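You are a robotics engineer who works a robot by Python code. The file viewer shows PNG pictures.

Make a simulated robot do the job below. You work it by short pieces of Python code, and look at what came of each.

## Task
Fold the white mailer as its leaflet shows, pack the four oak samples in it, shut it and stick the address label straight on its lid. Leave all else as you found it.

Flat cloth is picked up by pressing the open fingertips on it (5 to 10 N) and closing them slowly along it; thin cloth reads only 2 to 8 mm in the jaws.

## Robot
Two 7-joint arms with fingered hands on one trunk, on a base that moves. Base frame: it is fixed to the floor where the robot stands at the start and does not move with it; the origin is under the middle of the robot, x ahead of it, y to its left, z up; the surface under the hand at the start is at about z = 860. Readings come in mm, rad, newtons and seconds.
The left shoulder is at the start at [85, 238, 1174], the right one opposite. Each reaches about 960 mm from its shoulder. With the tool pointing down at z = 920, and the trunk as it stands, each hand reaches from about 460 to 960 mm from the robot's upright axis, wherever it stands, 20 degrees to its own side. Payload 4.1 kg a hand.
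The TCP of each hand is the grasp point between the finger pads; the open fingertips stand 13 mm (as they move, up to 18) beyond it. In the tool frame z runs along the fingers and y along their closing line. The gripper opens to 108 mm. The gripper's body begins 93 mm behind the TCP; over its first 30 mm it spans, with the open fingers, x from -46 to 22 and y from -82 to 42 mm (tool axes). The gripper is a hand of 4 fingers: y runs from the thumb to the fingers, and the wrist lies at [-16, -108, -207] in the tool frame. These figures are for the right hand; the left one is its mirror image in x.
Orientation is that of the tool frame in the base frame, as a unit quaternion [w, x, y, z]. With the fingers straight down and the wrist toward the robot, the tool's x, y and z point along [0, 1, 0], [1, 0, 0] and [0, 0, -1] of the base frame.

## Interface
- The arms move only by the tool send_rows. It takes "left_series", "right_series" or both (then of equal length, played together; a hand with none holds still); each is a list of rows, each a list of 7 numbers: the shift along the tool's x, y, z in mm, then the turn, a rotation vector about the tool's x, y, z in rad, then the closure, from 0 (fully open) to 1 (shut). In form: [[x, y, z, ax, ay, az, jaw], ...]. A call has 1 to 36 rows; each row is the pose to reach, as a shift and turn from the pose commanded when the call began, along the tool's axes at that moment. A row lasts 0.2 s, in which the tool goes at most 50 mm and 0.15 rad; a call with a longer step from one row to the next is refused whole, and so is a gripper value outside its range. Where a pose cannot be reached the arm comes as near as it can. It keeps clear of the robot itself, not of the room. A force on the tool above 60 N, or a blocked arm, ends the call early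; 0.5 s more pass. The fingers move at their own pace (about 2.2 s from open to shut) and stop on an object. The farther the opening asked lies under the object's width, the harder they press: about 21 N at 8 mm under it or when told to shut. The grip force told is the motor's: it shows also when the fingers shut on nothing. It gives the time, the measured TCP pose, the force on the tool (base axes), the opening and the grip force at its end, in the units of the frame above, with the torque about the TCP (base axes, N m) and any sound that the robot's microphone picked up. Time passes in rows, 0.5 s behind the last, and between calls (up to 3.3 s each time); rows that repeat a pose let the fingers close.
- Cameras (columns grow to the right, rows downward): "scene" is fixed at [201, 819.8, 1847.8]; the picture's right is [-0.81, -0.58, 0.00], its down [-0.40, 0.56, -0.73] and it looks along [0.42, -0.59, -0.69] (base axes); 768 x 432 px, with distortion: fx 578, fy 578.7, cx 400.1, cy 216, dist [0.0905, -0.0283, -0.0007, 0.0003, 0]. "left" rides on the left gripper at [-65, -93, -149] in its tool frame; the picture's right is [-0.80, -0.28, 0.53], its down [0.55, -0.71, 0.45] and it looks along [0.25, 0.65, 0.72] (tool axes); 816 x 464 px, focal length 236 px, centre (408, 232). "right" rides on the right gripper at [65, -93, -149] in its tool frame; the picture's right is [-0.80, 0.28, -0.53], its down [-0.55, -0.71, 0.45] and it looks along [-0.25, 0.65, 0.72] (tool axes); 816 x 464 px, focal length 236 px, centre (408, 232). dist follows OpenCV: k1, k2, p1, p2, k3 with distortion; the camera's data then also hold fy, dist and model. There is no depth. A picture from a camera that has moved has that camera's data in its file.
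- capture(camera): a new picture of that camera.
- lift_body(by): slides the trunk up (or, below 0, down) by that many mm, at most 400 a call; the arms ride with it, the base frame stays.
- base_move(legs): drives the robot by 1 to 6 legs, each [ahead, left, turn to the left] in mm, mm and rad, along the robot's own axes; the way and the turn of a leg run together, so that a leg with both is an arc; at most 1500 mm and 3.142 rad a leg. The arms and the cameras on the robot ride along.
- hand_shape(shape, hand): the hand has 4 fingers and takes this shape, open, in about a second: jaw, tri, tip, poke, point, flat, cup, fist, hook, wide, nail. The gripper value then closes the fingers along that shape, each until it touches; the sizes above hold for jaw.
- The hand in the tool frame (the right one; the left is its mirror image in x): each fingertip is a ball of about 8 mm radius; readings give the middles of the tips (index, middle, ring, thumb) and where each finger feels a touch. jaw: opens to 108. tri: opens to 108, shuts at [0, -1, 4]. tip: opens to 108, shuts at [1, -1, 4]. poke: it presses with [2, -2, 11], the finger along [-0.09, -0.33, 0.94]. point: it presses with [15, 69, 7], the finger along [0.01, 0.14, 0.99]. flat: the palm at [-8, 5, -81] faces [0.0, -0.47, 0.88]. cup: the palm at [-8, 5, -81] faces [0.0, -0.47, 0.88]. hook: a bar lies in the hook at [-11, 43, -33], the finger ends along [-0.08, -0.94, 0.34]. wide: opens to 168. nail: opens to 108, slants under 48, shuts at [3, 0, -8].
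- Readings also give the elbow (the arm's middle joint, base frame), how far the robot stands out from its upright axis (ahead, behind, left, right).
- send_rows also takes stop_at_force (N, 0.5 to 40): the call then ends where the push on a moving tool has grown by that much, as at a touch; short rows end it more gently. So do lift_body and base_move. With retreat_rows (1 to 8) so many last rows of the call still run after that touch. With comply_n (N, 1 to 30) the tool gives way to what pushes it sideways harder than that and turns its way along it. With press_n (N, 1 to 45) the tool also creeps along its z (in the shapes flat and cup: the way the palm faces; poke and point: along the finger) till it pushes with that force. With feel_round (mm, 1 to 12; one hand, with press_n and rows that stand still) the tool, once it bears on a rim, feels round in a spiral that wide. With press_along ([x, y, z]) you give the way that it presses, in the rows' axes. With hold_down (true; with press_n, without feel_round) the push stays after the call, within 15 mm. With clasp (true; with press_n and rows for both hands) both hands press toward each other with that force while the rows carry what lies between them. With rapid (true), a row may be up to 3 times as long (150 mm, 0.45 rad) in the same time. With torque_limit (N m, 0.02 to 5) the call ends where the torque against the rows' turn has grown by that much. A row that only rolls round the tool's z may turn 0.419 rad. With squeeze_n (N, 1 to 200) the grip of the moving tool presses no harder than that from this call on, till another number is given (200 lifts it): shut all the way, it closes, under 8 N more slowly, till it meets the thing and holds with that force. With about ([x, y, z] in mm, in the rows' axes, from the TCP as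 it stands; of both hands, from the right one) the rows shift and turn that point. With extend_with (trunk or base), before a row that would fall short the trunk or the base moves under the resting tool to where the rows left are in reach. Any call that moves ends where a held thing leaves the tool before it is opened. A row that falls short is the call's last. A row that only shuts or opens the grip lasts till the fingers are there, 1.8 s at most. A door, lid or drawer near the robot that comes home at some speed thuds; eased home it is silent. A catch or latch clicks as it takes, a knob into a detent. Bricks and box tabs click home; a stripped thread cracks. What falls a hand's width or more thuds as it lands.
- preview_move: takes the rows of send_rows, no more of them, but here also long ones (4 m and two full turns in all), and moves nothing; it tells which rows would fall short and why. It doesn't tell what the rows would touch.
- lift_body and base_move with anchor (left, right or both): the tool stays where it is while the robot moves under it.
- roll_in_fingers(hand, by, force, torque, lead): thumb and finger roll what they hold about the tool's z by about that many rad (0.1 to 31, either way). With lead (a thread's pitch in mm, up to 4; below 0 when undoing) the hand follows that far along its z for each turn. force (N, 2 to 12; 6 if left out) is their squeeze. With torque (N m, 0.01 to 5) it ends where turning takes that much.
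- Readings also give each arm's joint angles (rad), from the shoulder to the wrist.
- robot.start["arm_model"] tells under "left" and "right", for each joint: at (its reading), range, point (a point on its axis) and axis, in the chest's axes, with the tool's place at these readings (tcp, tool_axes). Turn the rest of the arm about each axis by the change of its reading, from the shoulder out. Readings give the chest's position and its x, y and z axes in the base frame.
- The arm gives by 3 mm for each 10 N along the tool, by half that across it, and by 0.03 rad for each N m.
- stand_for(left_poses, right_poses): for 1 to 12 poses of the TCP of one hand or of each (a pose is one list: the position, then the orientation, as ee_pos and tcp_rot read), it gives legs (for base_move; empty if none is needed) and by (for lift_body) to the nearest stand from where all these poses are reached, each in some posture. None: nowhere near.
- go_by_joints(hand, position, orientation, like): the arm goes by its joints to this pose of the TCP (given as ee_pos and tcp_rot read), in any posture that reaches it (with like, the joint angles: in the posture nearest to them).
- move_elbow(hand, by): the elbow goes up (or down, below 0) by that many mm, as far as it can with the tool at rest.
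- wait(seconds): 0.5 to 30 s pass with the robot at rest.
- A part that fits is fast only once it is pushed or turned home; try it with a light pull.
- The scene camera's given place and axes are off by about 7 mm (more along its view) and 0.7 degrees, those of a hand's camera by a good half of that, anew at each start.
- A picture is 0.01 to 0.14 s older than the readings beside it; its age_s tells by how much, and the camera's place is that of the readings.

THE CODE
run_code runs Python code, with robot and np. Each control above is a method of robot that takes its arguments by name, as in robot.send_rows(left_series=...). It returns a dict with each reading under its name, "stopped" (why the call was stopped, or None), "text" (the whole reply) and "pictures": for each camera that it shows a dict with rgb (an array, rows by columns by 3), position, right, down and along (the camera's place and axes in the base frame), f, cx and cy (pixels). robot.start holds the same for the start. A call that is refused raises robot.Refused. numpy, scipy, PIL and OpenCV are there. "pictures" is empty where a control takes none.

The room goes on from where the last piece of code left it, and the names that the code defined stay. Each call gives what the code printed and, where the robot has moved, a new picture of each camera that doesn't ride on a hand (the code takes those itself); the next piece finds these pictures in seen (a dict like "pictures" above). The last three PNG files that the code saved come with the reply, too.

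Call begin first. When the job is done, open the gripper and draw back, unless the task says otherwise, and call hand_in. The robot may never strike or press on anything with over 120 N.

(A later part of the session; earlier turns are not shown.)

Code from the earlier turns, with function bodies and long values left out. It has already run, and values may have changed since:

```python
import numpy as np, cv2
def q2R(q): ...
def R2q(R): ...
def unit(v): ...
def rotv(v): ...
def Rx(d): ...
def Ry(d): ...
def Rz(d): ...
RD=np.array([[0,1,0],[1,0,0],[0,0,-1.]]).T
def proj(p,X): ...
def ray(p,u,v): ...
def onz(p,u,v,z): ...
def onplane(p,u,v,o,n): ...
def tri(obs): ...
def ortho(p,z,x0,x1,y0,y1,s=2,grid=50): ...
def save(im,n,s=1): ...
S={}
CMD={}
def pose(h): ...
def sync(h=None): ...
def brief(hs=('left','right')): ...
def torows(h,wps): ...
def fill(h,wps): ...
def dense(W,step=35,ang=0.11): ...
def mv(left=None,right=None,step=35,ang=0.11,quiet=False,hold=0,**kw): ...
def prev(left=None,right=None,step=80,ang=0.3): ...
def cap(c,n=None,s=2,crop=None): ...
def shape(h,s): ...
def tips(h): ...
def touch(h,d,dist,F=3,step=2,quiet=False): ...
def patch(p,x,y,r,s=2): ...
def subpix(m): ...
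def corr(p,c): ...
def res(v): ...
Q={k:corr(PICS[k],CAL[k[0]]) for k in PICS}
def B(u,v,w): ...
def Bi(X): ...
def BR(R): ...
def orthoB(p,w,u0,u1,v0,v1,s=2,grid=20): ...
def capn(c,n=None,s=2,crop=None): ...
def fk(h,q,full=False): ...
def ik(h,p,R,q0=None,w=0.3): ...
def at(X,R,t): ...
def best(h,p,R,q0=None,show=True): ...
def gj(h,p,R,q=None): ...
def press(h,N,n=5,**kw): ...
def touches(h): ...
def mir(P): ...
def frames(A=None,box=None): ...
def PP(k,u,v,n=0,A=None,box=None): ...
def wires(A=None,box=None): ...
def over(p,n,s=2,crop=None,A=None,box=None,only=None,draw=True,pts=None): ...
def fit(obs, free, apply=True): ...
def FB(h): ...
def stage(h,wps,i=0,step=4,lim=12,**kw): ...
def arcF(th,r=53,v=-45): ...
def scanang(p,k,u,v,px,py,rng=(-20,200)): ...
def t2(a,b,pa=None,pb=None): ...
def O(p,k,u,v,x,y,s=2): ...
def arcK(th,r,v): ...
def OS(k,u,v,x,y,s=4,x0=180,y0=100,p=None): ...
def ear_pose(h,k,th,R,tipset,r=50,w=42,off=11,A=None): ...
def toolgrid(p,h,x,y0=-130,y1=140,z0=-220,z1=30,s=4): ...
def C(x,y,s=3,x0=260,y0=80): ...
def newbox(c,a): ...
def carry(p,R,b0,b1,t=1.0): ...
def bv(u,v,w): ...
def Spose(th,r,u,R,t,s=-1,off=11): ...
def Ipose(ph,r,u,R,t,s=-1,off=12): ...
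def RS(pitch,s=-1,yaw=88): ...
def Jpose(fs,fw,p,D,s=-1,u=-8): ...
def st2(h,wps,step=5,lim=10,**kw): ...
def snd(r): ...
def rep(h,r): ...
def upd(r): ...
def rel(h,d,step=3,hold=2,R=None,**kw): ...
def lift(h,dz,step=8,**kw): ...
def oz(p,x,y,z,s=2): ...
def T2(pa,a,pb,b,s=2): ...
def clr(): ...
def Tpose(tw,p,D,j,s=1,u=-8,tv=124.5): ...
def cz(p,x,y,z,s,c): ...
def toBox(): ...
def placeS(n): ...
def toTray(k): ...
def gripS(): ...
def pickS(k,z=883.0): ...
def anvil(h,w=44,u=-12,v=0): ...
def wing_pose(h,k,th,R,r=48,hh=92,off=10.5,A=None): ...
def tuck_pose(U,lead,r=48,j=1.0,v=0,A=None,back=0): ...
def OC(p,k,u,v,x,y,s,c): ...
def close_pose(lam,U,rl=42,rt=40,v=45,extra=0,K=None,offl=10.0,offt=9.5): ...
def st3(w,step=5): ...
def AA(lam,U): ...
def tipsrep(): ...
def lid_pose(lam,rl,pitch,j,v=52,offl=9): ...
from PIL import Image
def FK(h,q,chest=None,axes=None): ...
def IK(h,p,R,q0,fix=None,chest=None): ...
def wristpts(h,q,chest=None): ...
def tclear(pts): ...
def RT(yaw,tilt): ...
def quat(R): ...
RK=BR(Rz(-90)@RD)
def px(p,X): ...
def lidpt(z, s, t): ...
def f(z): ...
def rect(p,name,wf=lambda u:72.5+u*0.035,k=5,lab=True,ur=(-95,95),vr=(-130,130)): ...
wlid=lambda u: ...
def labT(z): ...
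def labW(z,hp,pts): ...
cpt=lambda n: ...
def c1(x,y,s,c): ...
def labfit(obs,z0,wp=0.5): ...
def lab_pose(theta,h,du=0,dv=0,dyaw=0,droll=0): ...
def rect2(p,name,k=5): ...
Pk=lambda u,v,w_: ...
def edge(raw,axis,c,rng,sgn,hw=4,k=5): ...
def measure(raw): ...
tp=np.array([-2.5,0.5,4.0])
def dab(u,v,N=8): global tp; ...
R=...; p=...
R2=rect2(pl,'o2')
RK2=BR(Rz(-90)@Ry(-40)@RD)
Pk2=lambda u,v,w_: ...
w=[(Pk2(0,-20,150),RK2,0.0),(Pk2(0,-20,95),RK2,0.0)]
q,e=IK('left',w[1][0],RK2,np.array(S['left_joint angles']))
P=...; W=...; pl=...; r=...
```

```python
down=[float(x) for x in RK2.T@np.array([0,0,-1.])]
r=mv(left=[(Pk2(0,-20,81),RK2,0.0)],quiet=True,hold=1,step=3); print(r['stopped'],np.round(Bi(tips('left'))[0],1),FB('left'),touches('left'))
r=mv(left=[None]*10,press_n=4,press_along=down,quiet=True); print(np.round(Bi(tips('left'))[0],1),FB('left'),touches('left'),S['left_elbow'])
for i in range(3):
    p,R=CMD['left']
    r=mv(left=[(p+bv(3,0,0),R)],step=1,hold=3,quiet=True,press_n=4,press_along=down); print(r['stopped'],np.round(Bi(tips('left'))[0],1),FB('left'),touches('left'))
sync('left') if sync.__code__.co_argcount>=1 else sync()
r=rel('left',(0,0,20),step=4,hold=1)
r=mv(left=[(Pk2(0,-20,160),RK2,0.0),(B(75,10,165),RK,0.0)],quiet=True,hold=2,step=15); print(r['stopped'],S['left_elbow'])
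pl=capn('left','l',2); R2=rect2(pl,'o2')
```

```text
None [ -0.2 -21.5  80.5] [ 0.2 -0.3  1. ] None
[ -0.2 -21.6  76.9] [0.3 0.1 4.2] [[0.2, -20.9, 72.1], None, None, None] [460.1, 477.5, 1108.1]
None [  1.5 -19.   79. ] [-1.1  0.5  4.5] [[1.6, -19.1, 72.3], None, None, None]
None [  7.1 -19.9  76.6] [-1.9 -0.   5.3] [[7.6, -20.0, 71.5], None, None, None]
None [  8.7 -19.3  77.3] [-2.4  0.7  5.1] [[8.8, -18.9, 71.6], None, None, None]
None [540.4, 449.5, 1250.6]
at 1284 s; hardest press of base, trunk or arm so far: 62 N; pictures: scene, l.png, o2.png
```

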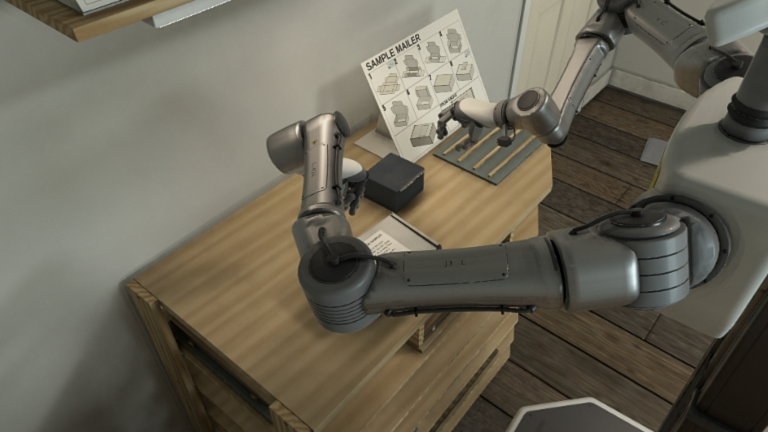

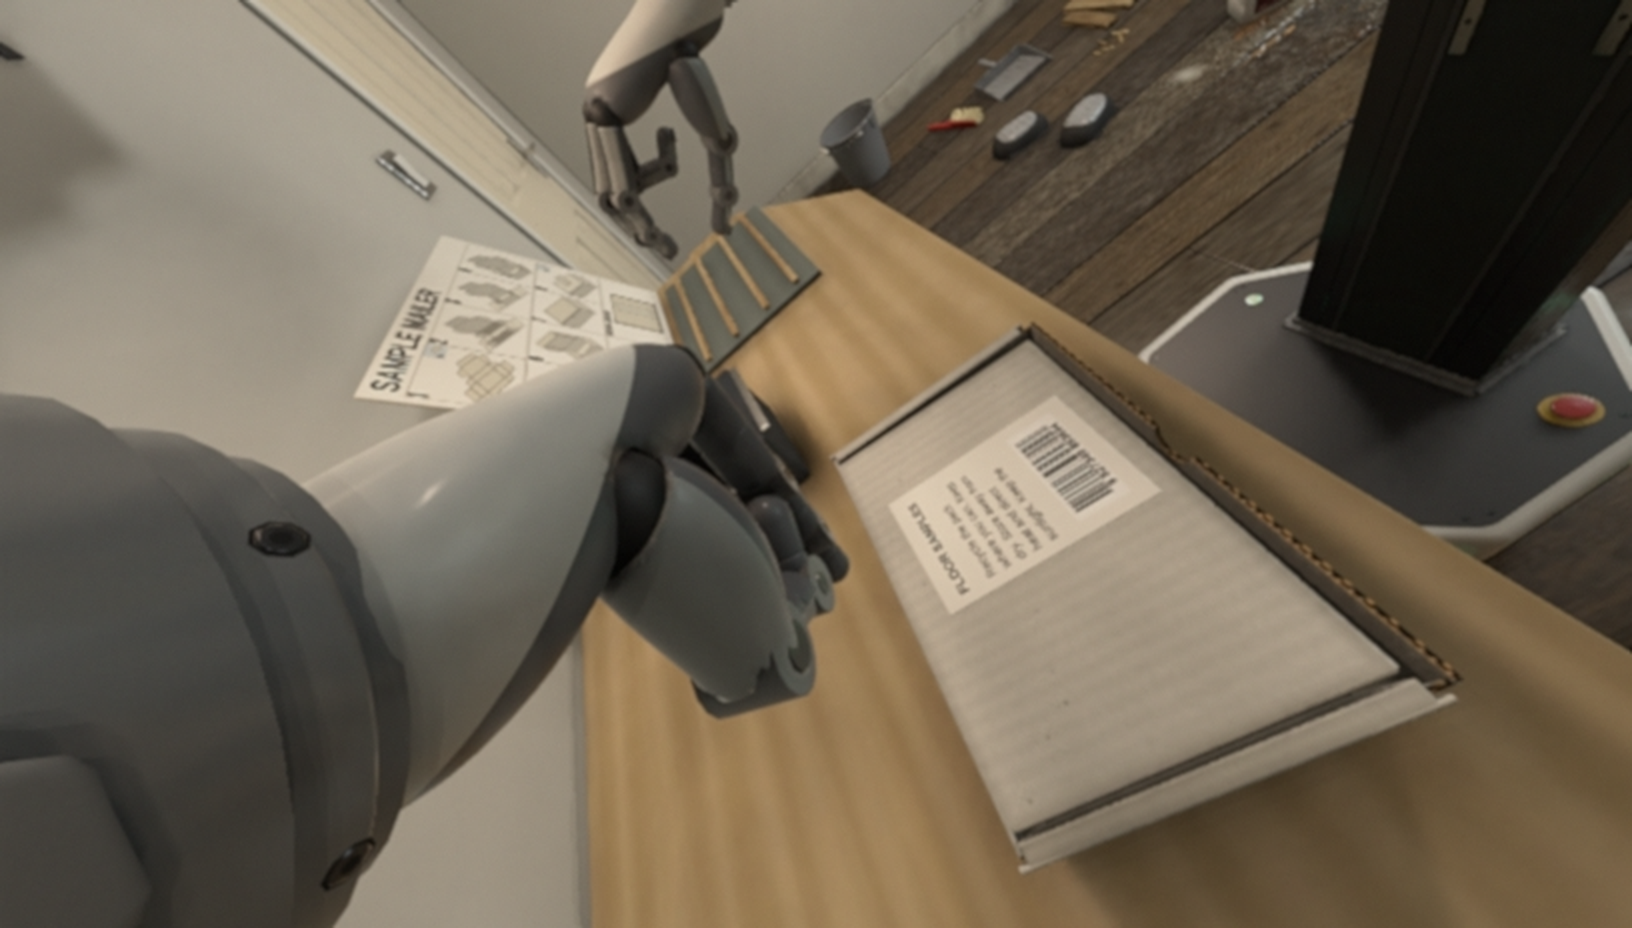

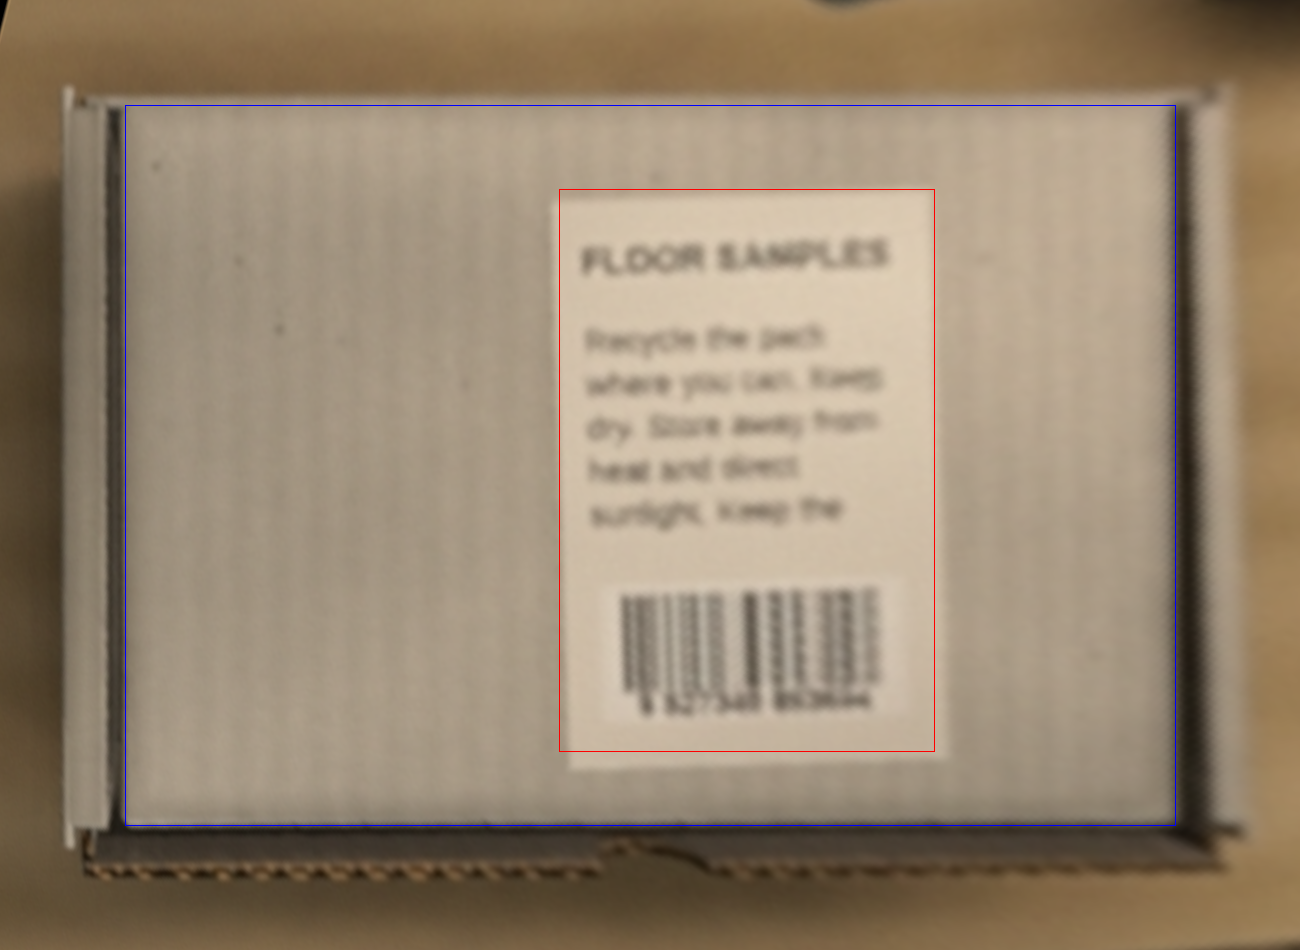

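```python
r=mv(left=[(Pk(45,-20,115),RK,0.0)],quiet=True,hold=1,step=15)
r=mv(left=[(Pk(45,-20,83.5),RK,0.0)],quiet=True,hold=1,step=5)
r=mv(left=[None]*8,press_n=4,press_along=[0,0,1],quiet=True); print(np.round(Bi(tips('left'))[0],1),FB('left'))
for d in [(-90,0),(0,24),(90,0),(0,-48),(-90,0)]:
    p,R=CMD['left']
    r=mv(left=[(p+bv(d[0],d[1],0.035*d[0]),R)],step=6,hold=1,quiet=True,press_n=4,press_along=[0,0,1]); print(r['stopped'],np.round(Bi(tips('left'))[0],1),FB('left'))
    pl=capn('left','l',2); R2=rect2(pl,'o3'); e=edge(R2,'u',-70,(20,95),-1,hw=7); print('  lid front',e)
    if r['stopped'] or abs(e[0]+70.7)>3: break
sync('left') if sync.__code__.co_argcount>=1 else sync()
r=rel('left',(0,0,20),step=4,hold=1)
r=mv(left=[(B(75,10,165),RK,0.0)],quiet=True,hold=2,step=15); print(r['stopped'],S['left_elbow'])
pl=capn('left','l',2); R2=rect2(pl,'o2'); measure(R2)
```

```text
[ 44.7 -17.4  82. ] [-1.  -0.4  5.7]
None [-44.7 -19.8  77.2] [ 0.5 -0.4  4.9]
  lid front (np.float64(-70.4), np.float64(-0.04), 0.05)
None [-44.7   5.4  78.3] [ 0.1 -0.9  1.1]
  lid front (np.float64(-71.5), np.float64(0.22), 0.04)
None [44.3  4.7 81.2] [-2. -0.  6.]
  lid front (np.float64(-69.8), np.float64(0.12), 0.04)
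None [ 45.9 -43.6  81.1] [-0.6  0.5  4.4]
  lid front (np.float64(-69.2), np.float64(0.09), 0.03)
None [-46.3 -36.1  79.7] [-0.5  0.2  0.8]
  lid front (np.float64(-70.4), np.float64(0.03), 0.01)
None [536.3, 451.7, 1241.9]
lid back (np.float64(76.3), np.float64(0.09), 0.07) lid front (np.float64(-68.9), np.float64(0.16), 0.07)
label far (np.float64(56.7), np.float64(1.8), 0.05) near (np.float64(-56.9), np.float64(1.8), 0.05) left (np.float64(16.9), np.float64(1.8), 0.05) right (np.float64(-58.7), np.float64(1.87), 0.08)
at 1308 s; hardest press of base, trunk or arm so far: 62 N; pictures: scene, o3.png, l.png, o2.png
```

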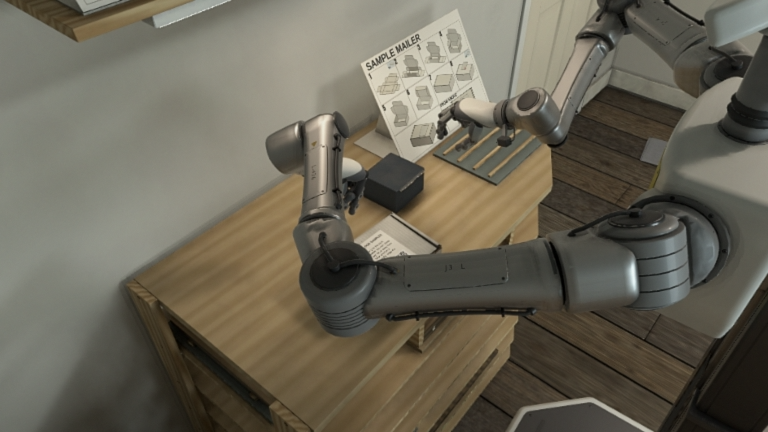

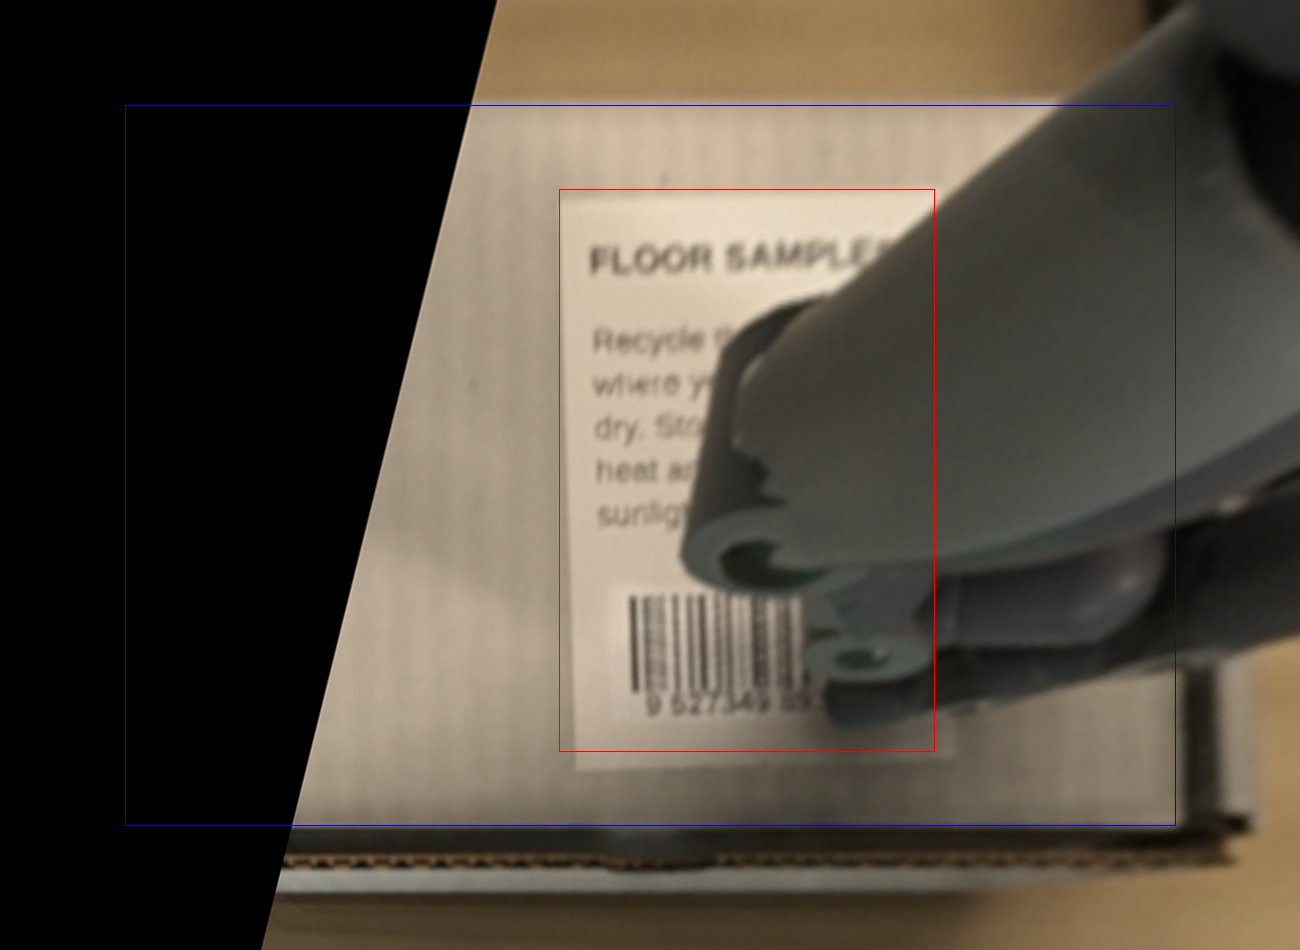

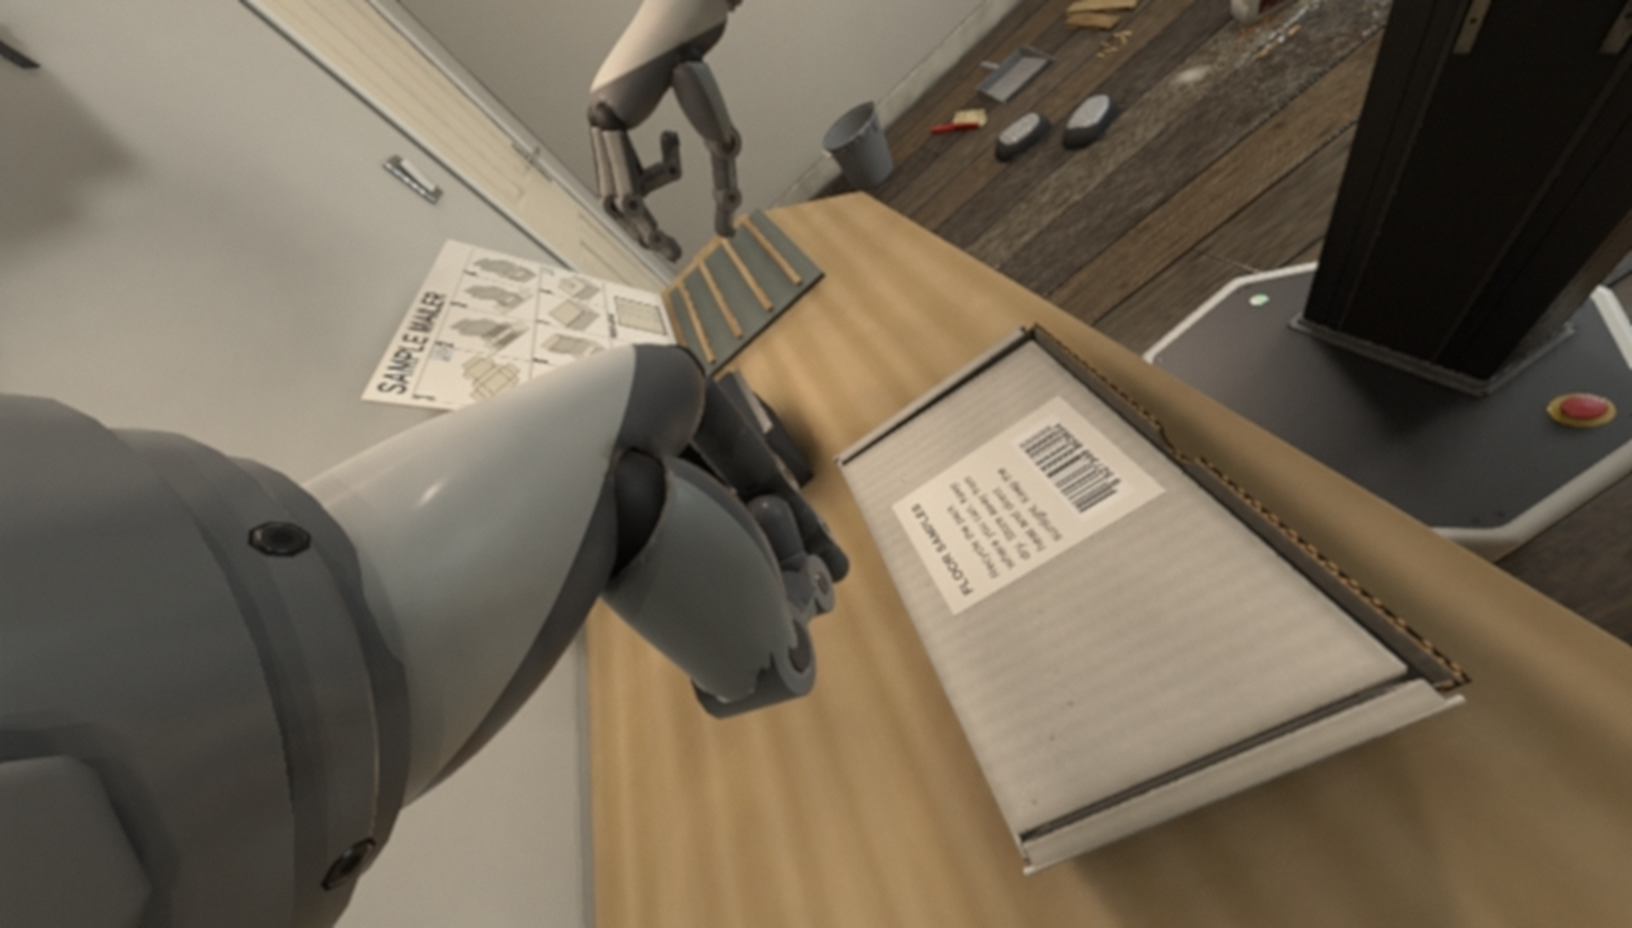

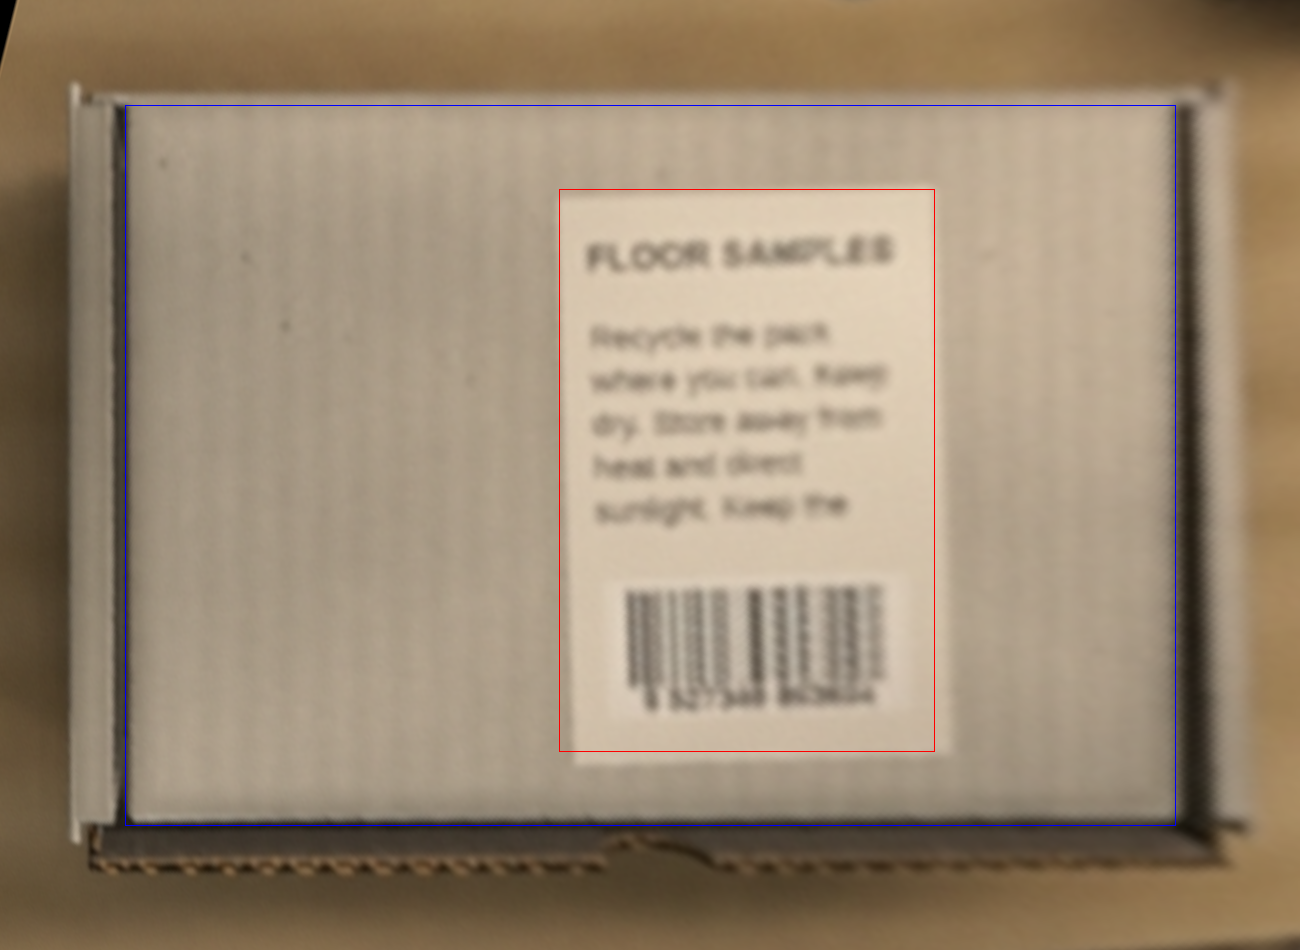

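```python
w=[(np.array([820,330,1090.]),Rz(-70)@RD,0.0)]
r=prev(left=w)
if 'every row' in r['text']:
    r=mv(left=w,quiet=True,hold=1,step=20); print(r['stopped'],S['left_elbow'])
shape('left','jaw'); shape('right','jaw')
w=[(np.array([700,-80,1090.]),Rz(40)@Ry(-25)@RD,0.0),(np.array([640,40,1110.]),Rz(85)@Ry(-25)@RD,0.0)]
q=np.array(S['right_joint angles'])
for p,R,_ in w:
    q,e=IK('right',p,R,q); print(np.round(q,2),round(e,3),np.round(FK('right',q)[0][[3,5]]))
r=prev(right=w)
print(list(Q.keys()))
```

```text
every row is in reach
left fingertips at the last pose, as now bent (base frame): [[815.0, 329.0, 1089.0], [826.0, 336.0, 1143.0], [841.0, 346.0, 1152.0], [811.0, 331.0, 1136.0]]
None [462.0, 538.0, 1287.0]
left jaw [[-6.8, 57.1, 5.5], [10.4, 59.1, 5.6], [27.3, 53.2, 2.2], [6.6, -57.5, 2.8]] None
right jaw [[8.8, 60.5, 4.1], [-8.7, 60.0, 4.8], [-28.3, 54.1, 1.6], [-7.4, -60.7, 2.4]] None
[ 1.42  1.2  -1.85  2.29 -0.17 -0.64  1.81] 0.0 [[ 487. -517. 1350.]
 [ 568. -212. 1232.]]
[ 1.5   0.99 -1.77  2.04 -0.18  0.12  1.58] 0.0 [[ 542. -453. 1350.]
 [ 640. -146. 1252.]]
every row is in reach
right fingertips at the last pose, as now bent (base frame): [[636.0, 98.0, 1134.0], [654.0, 96.0, 1132.0], [673.0, 87.0, 1133.0], [643.0, -13.0, 1084.0]]
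['r0', 'l0', 's0', 'ra', 'rb', 'rc', 'r1', 'r2', 'r3', 'rk0', 'rk1', 'rk2', 'rk3', 'rk4', 'lk0', 'lk1', 'lk2', 'lk3', 'lk4', 's1', 'left', 'right', 'scene', 'ra2', 'rb2', 's.png', 'l.png', 'r.png', 'r', 's', 'l', 'leaf', 'la', 'lb', 'l1', 'l2']
at 1313 s; hardest press of base, trunk or arm so far: 62 N; pictures: scene
```

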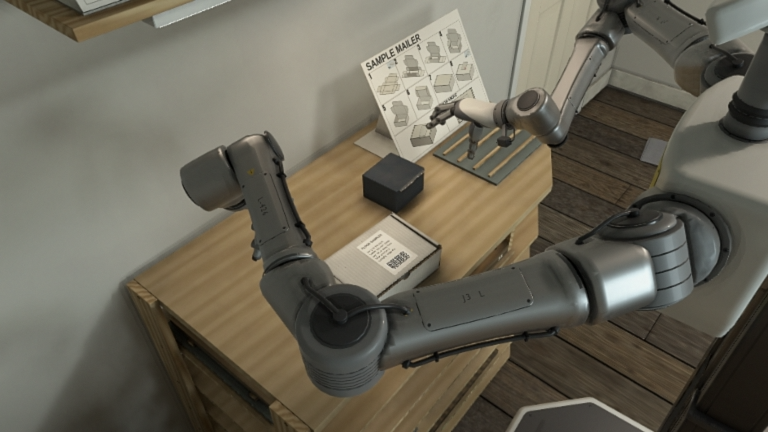

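```python
r=mv(right=w,quiet=True,hold=2,step=20); print(r['stopped'],S['right_elbow'])
pr=capn('right','side',2)
st=robot.start['pictures']
print(st.keys())
# which stored pictures see the side table top?
X=np.array([230,520,950.])
for k,p in list(Q.items())+[('start_'+k,v) for k,v in st.items()]:
    d=X-np.array(p['position'])
    if d@np.array(p['along'])>0:
        xy=px(p,X); h_,w_=p['rgb'].shape[:2]
        if 0<xy[0]<w_ and 0<xy[1]<h_: print(k,np.round(xy),np.round(p['position']))
Image.fromarray(st['scene']['rgb']).resize((1536,864),Image.LANCZOS).save('start.png')
```

```text
None [540.0, -453.4, 1354.6]
dict_keys(['scene', 'right', 'left'])
side [208.  97.] [ 562.  -95. 1203.]
at 1316 s; hardest press of base, trunk or arm so far: 62 N; pictures: scene, side.png, start.png
```

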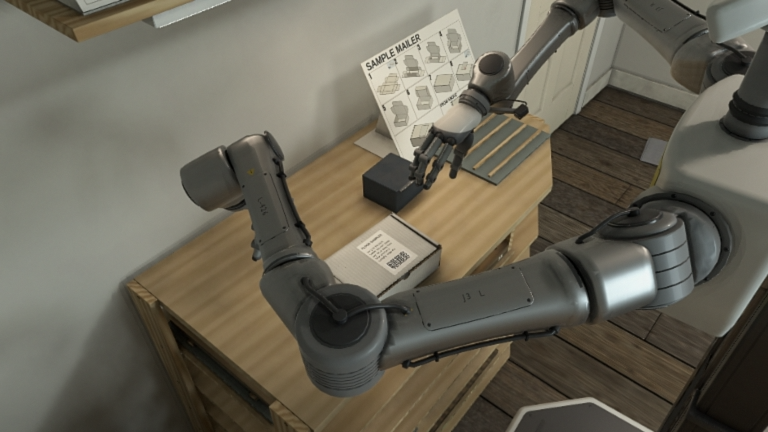

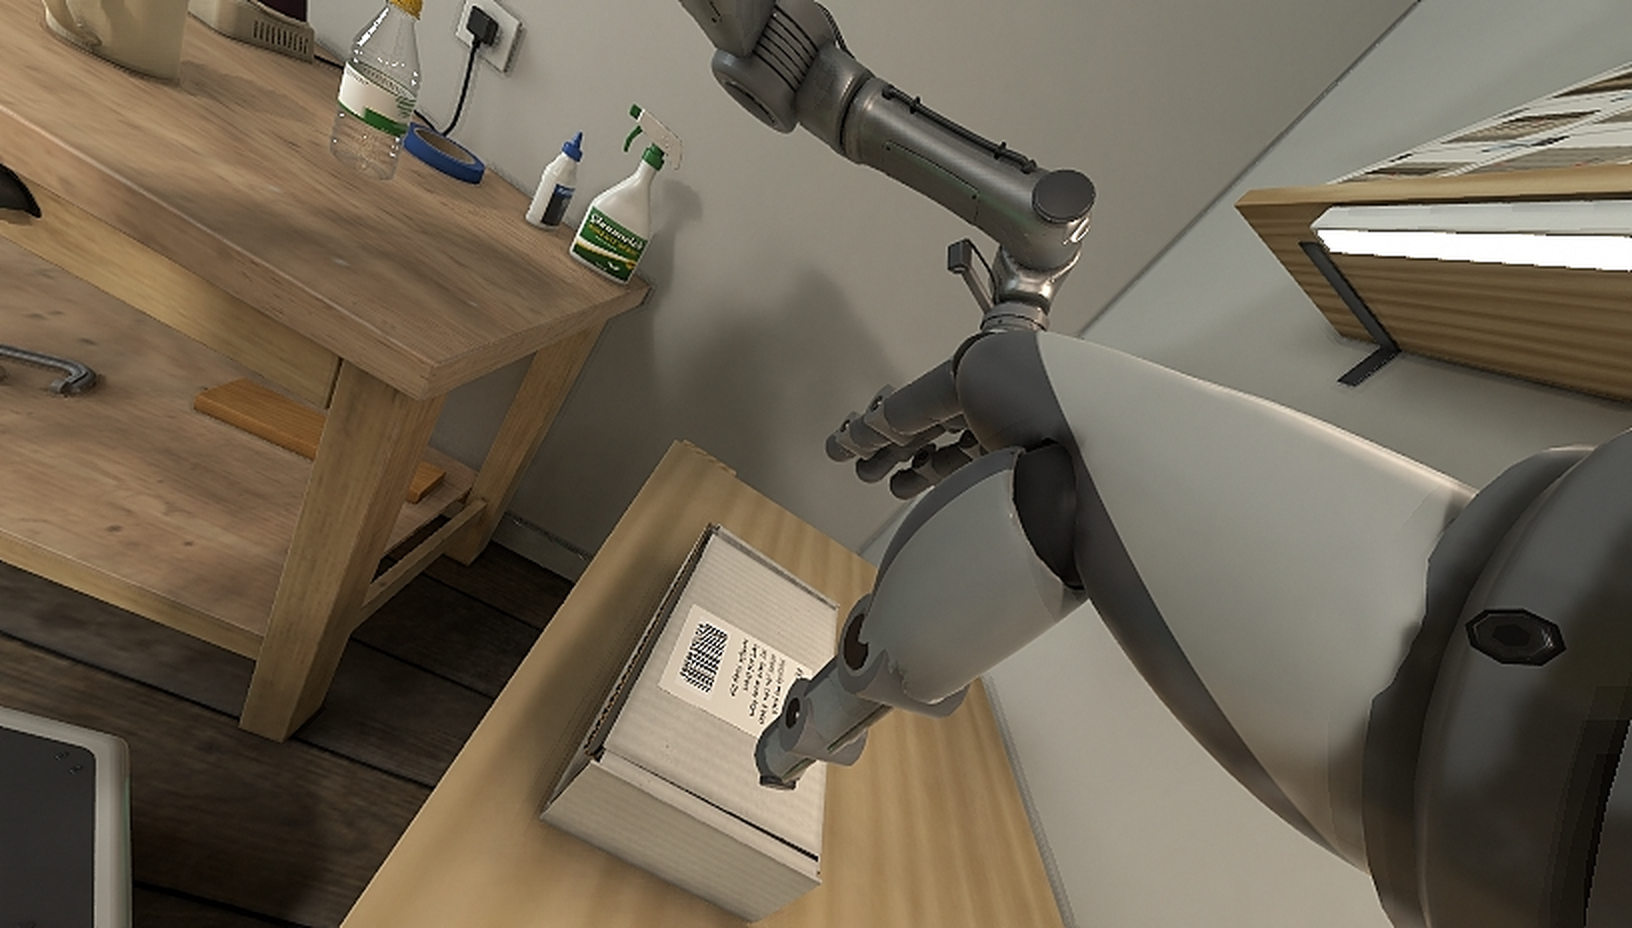

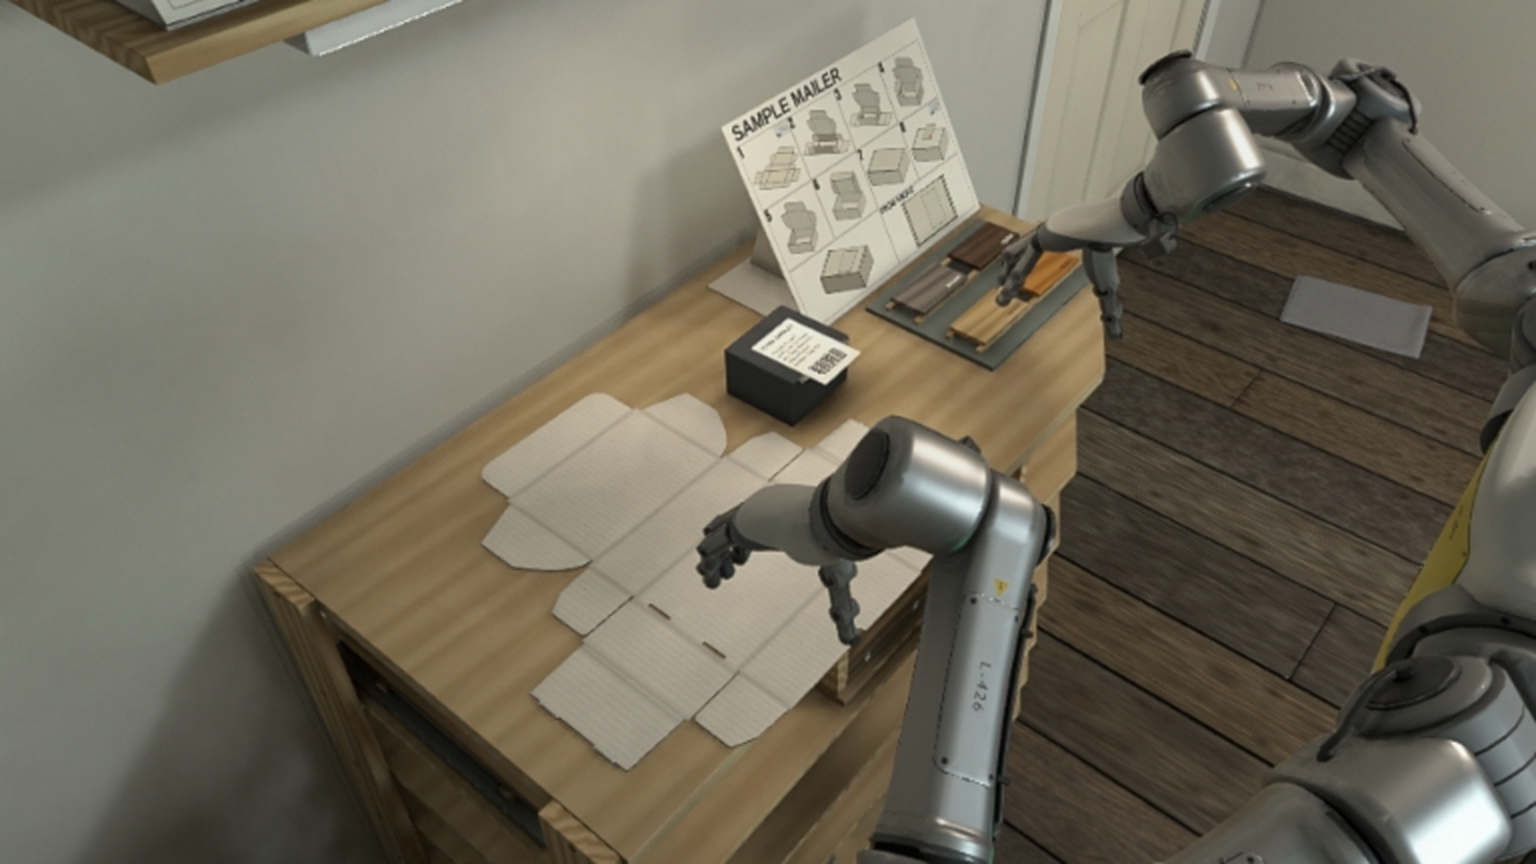

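```python
w=[(np.array([690,-100,1080.]),Rz(25)@Ry(-35)@RD,0.0)]
r=mv(right=w,quiet=True,hold=2,step=20); print(r['stopped'],S['right_elbow'])
pr=capn('right','fin',2)
w=[(np.array([700,-330,1110.]),Rz(0)@Ry(-10)@RD,0.0)]
r=prev(right=w)
if 'every row' in r['text']:
    r=mv(right=w,quiet=True,hold=2,step=25); print(r['stopped'],S['right_elbow'])
w=[(np.array([850,440,1160.]),Rz(-60)@RD,0.0)]
r=prev(left=w)
if 'every row' in r['text']:
    r=mv(left=w,quiet=True,hold=2,step=20); print(r['stopped'],S['left_elbow'])
upd(robot.wait(seconds=10))
ps=capn('scene','s',2); pl=capn('left','l',2)
print(S['left_width'],S['right_width'],S['left_force'],S['right_force'])
```

```text
None [471.3, -526.0, 1267.5]
every row is in reach
right fingertips at the last pose, as now bent (base frame): [[763.0, -321.0, 1116.0], [764.0, -339.0, 1117.0], [763.0, -357.0, 1120.0], [643.0, -337.0, 1097.0]]
None [336.4, -591.9, 1391.6]
every row is in reach
left fingertips at the last pose, as now bent (base frame): [[872.0, 383.0, 1156.0], [889.0, 392.0, 1156.0], [903.0, 400.0, 1160.0], [824.0, 497.0, 1158.0]]
None [464.6, 538.1, 1318.3]
105.8 105.1 [-0.3, -0.2, -0.6] [-0.4, 0.5, -0.7]
at 1333 s; hardest press of base, trunk or arm so far: 62 N; pictures: scene, fin.png, s.png, l.png
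```

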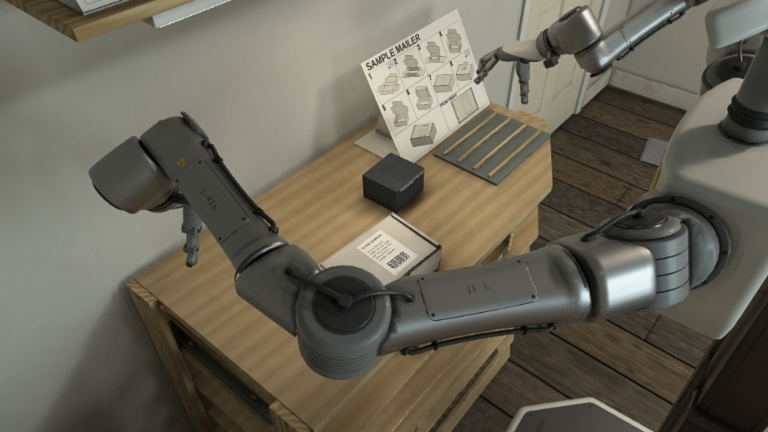

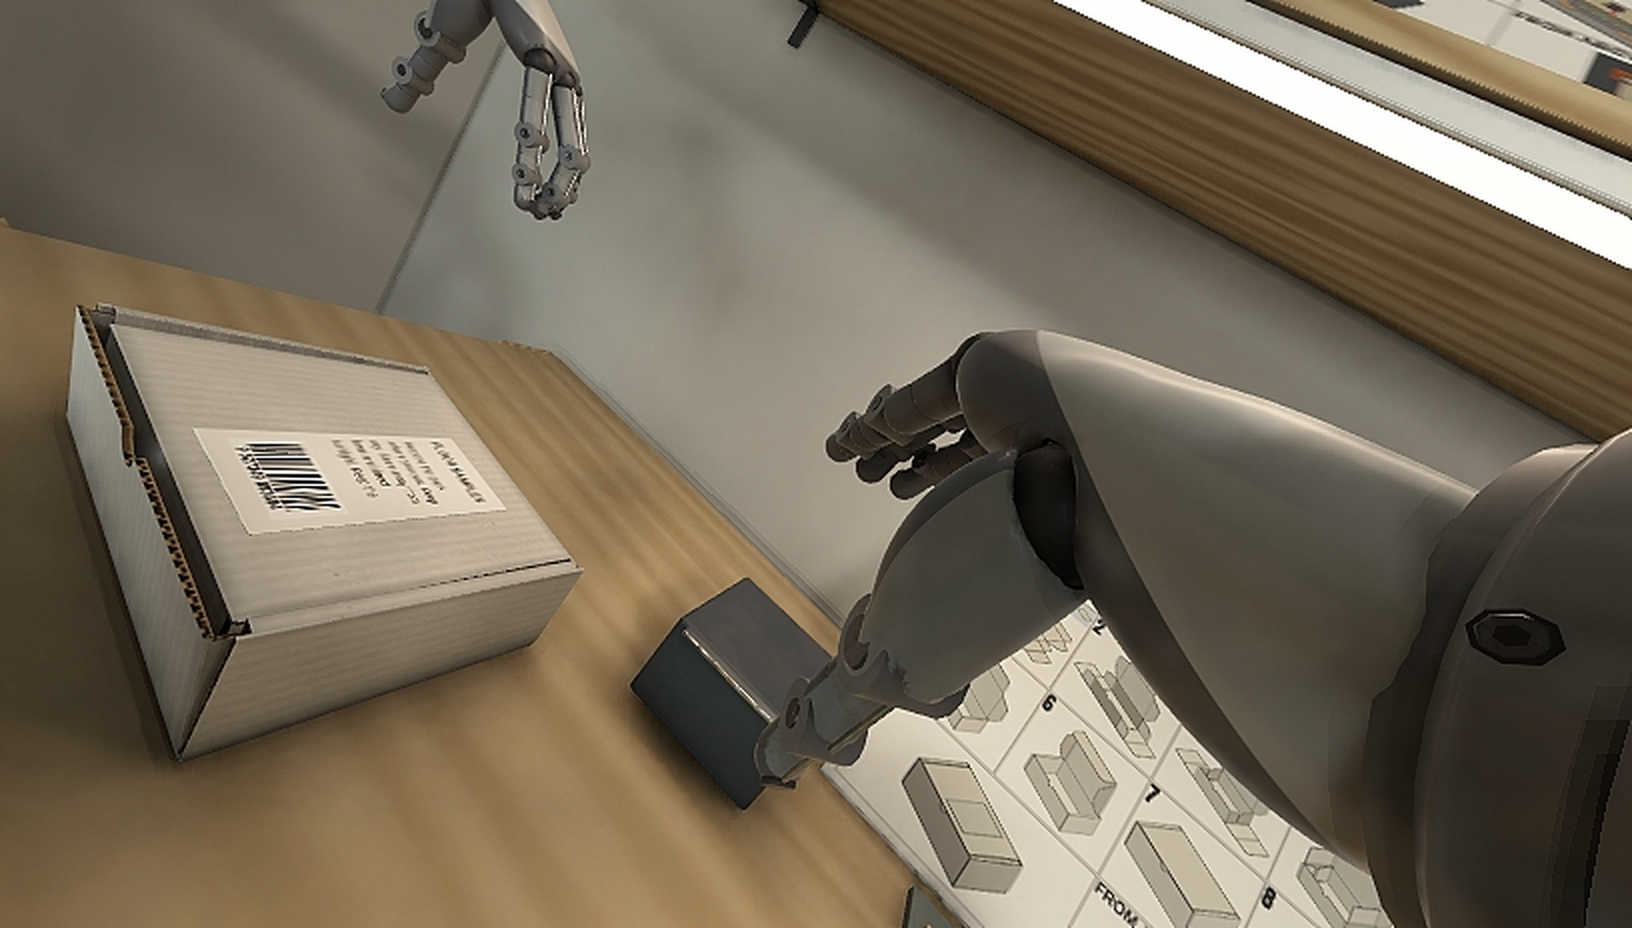

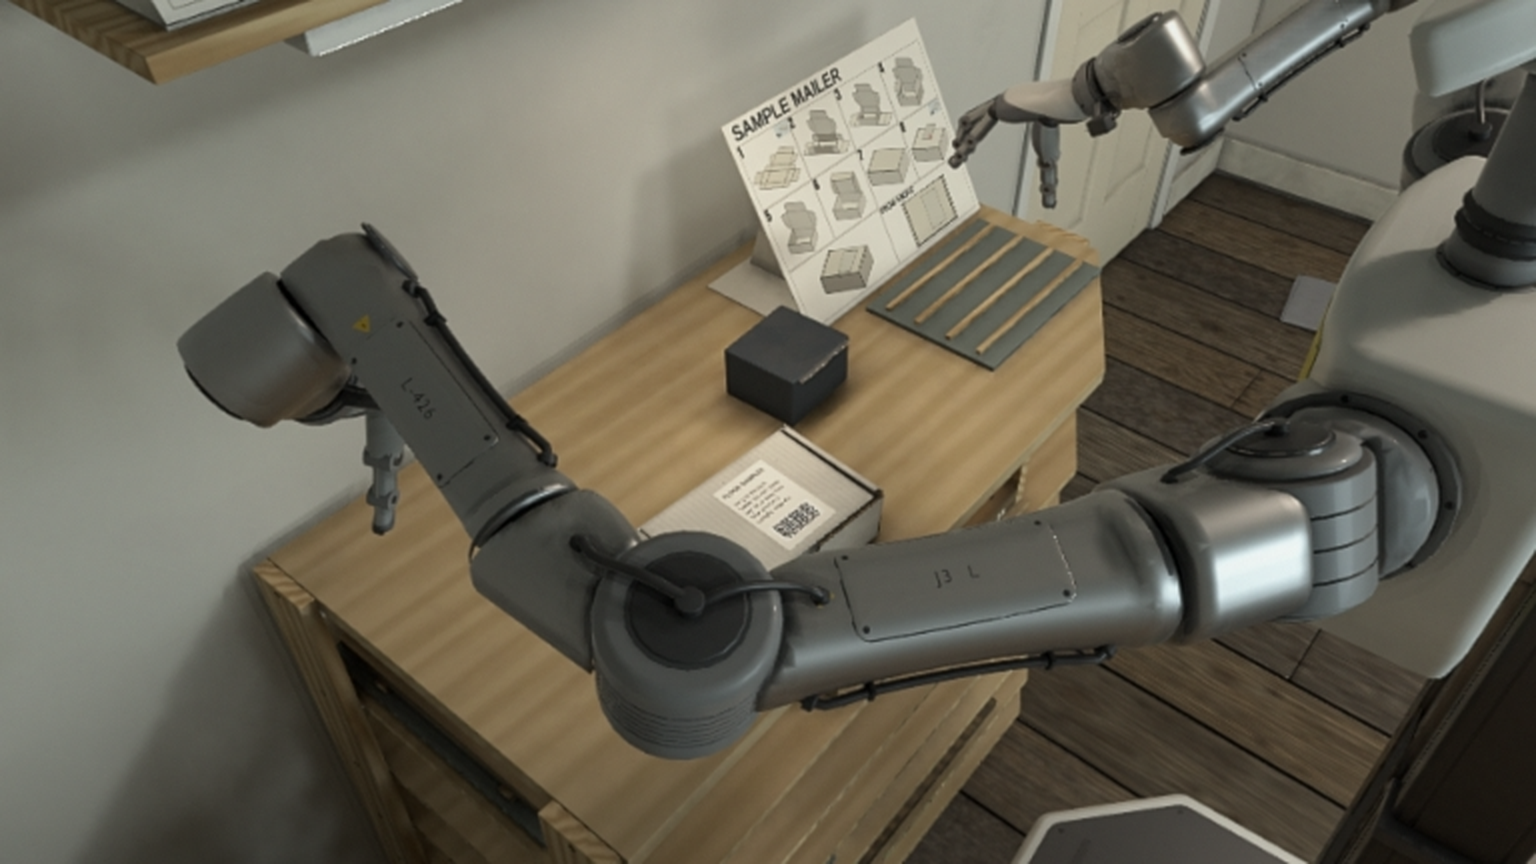

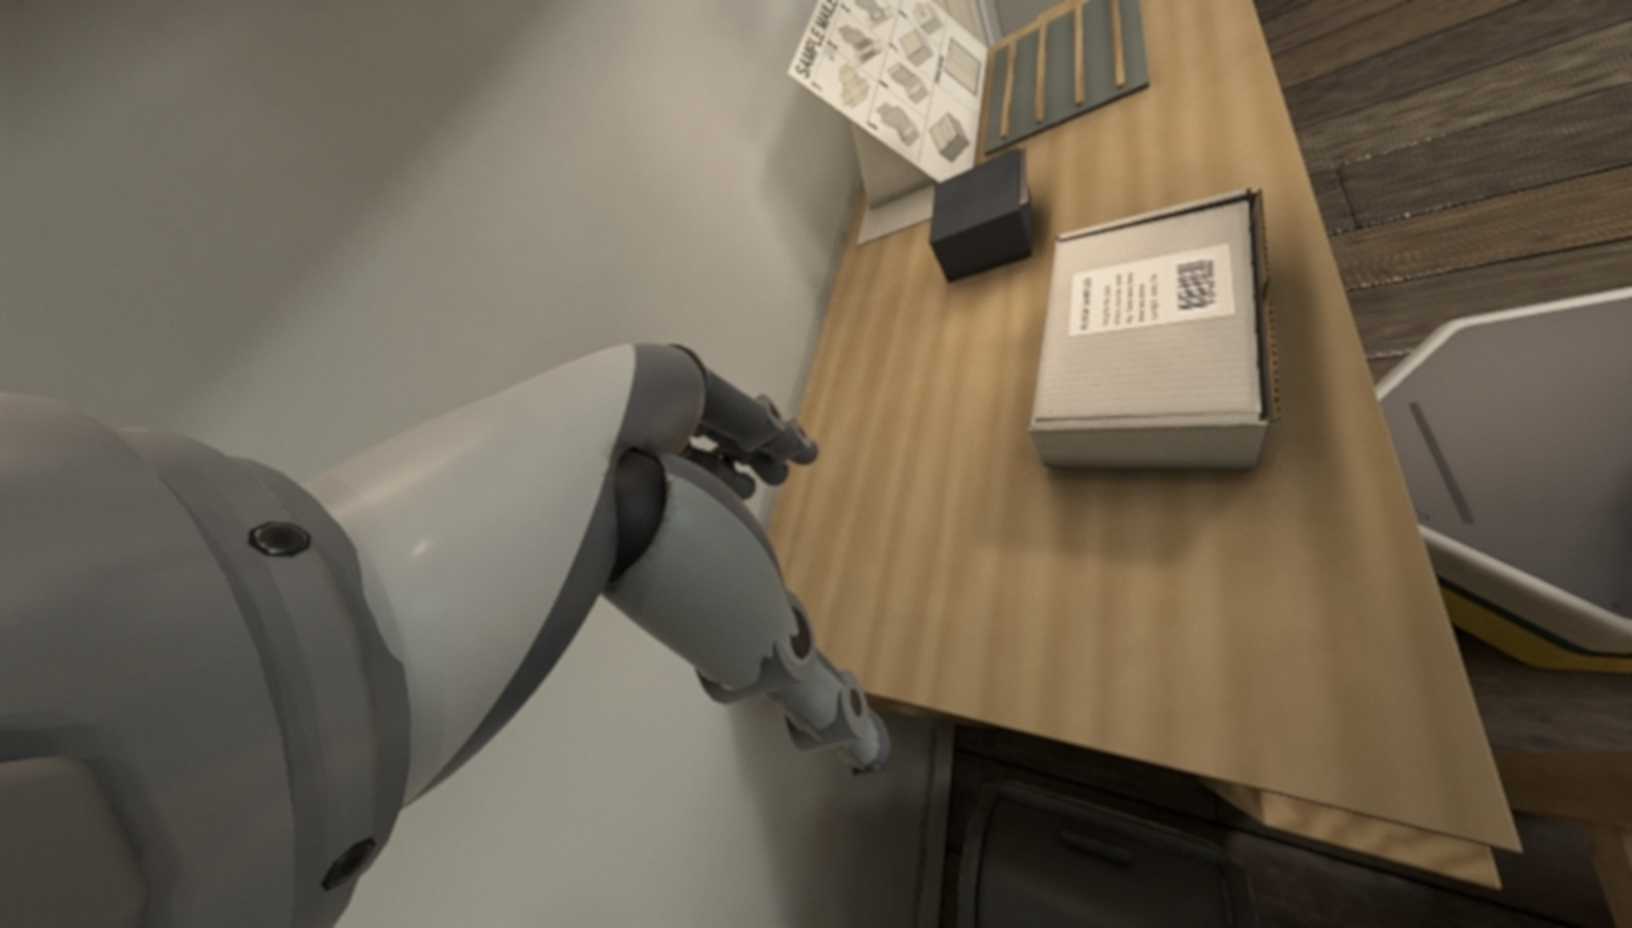

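Request:
hand_in()

```text
Handed in.
```

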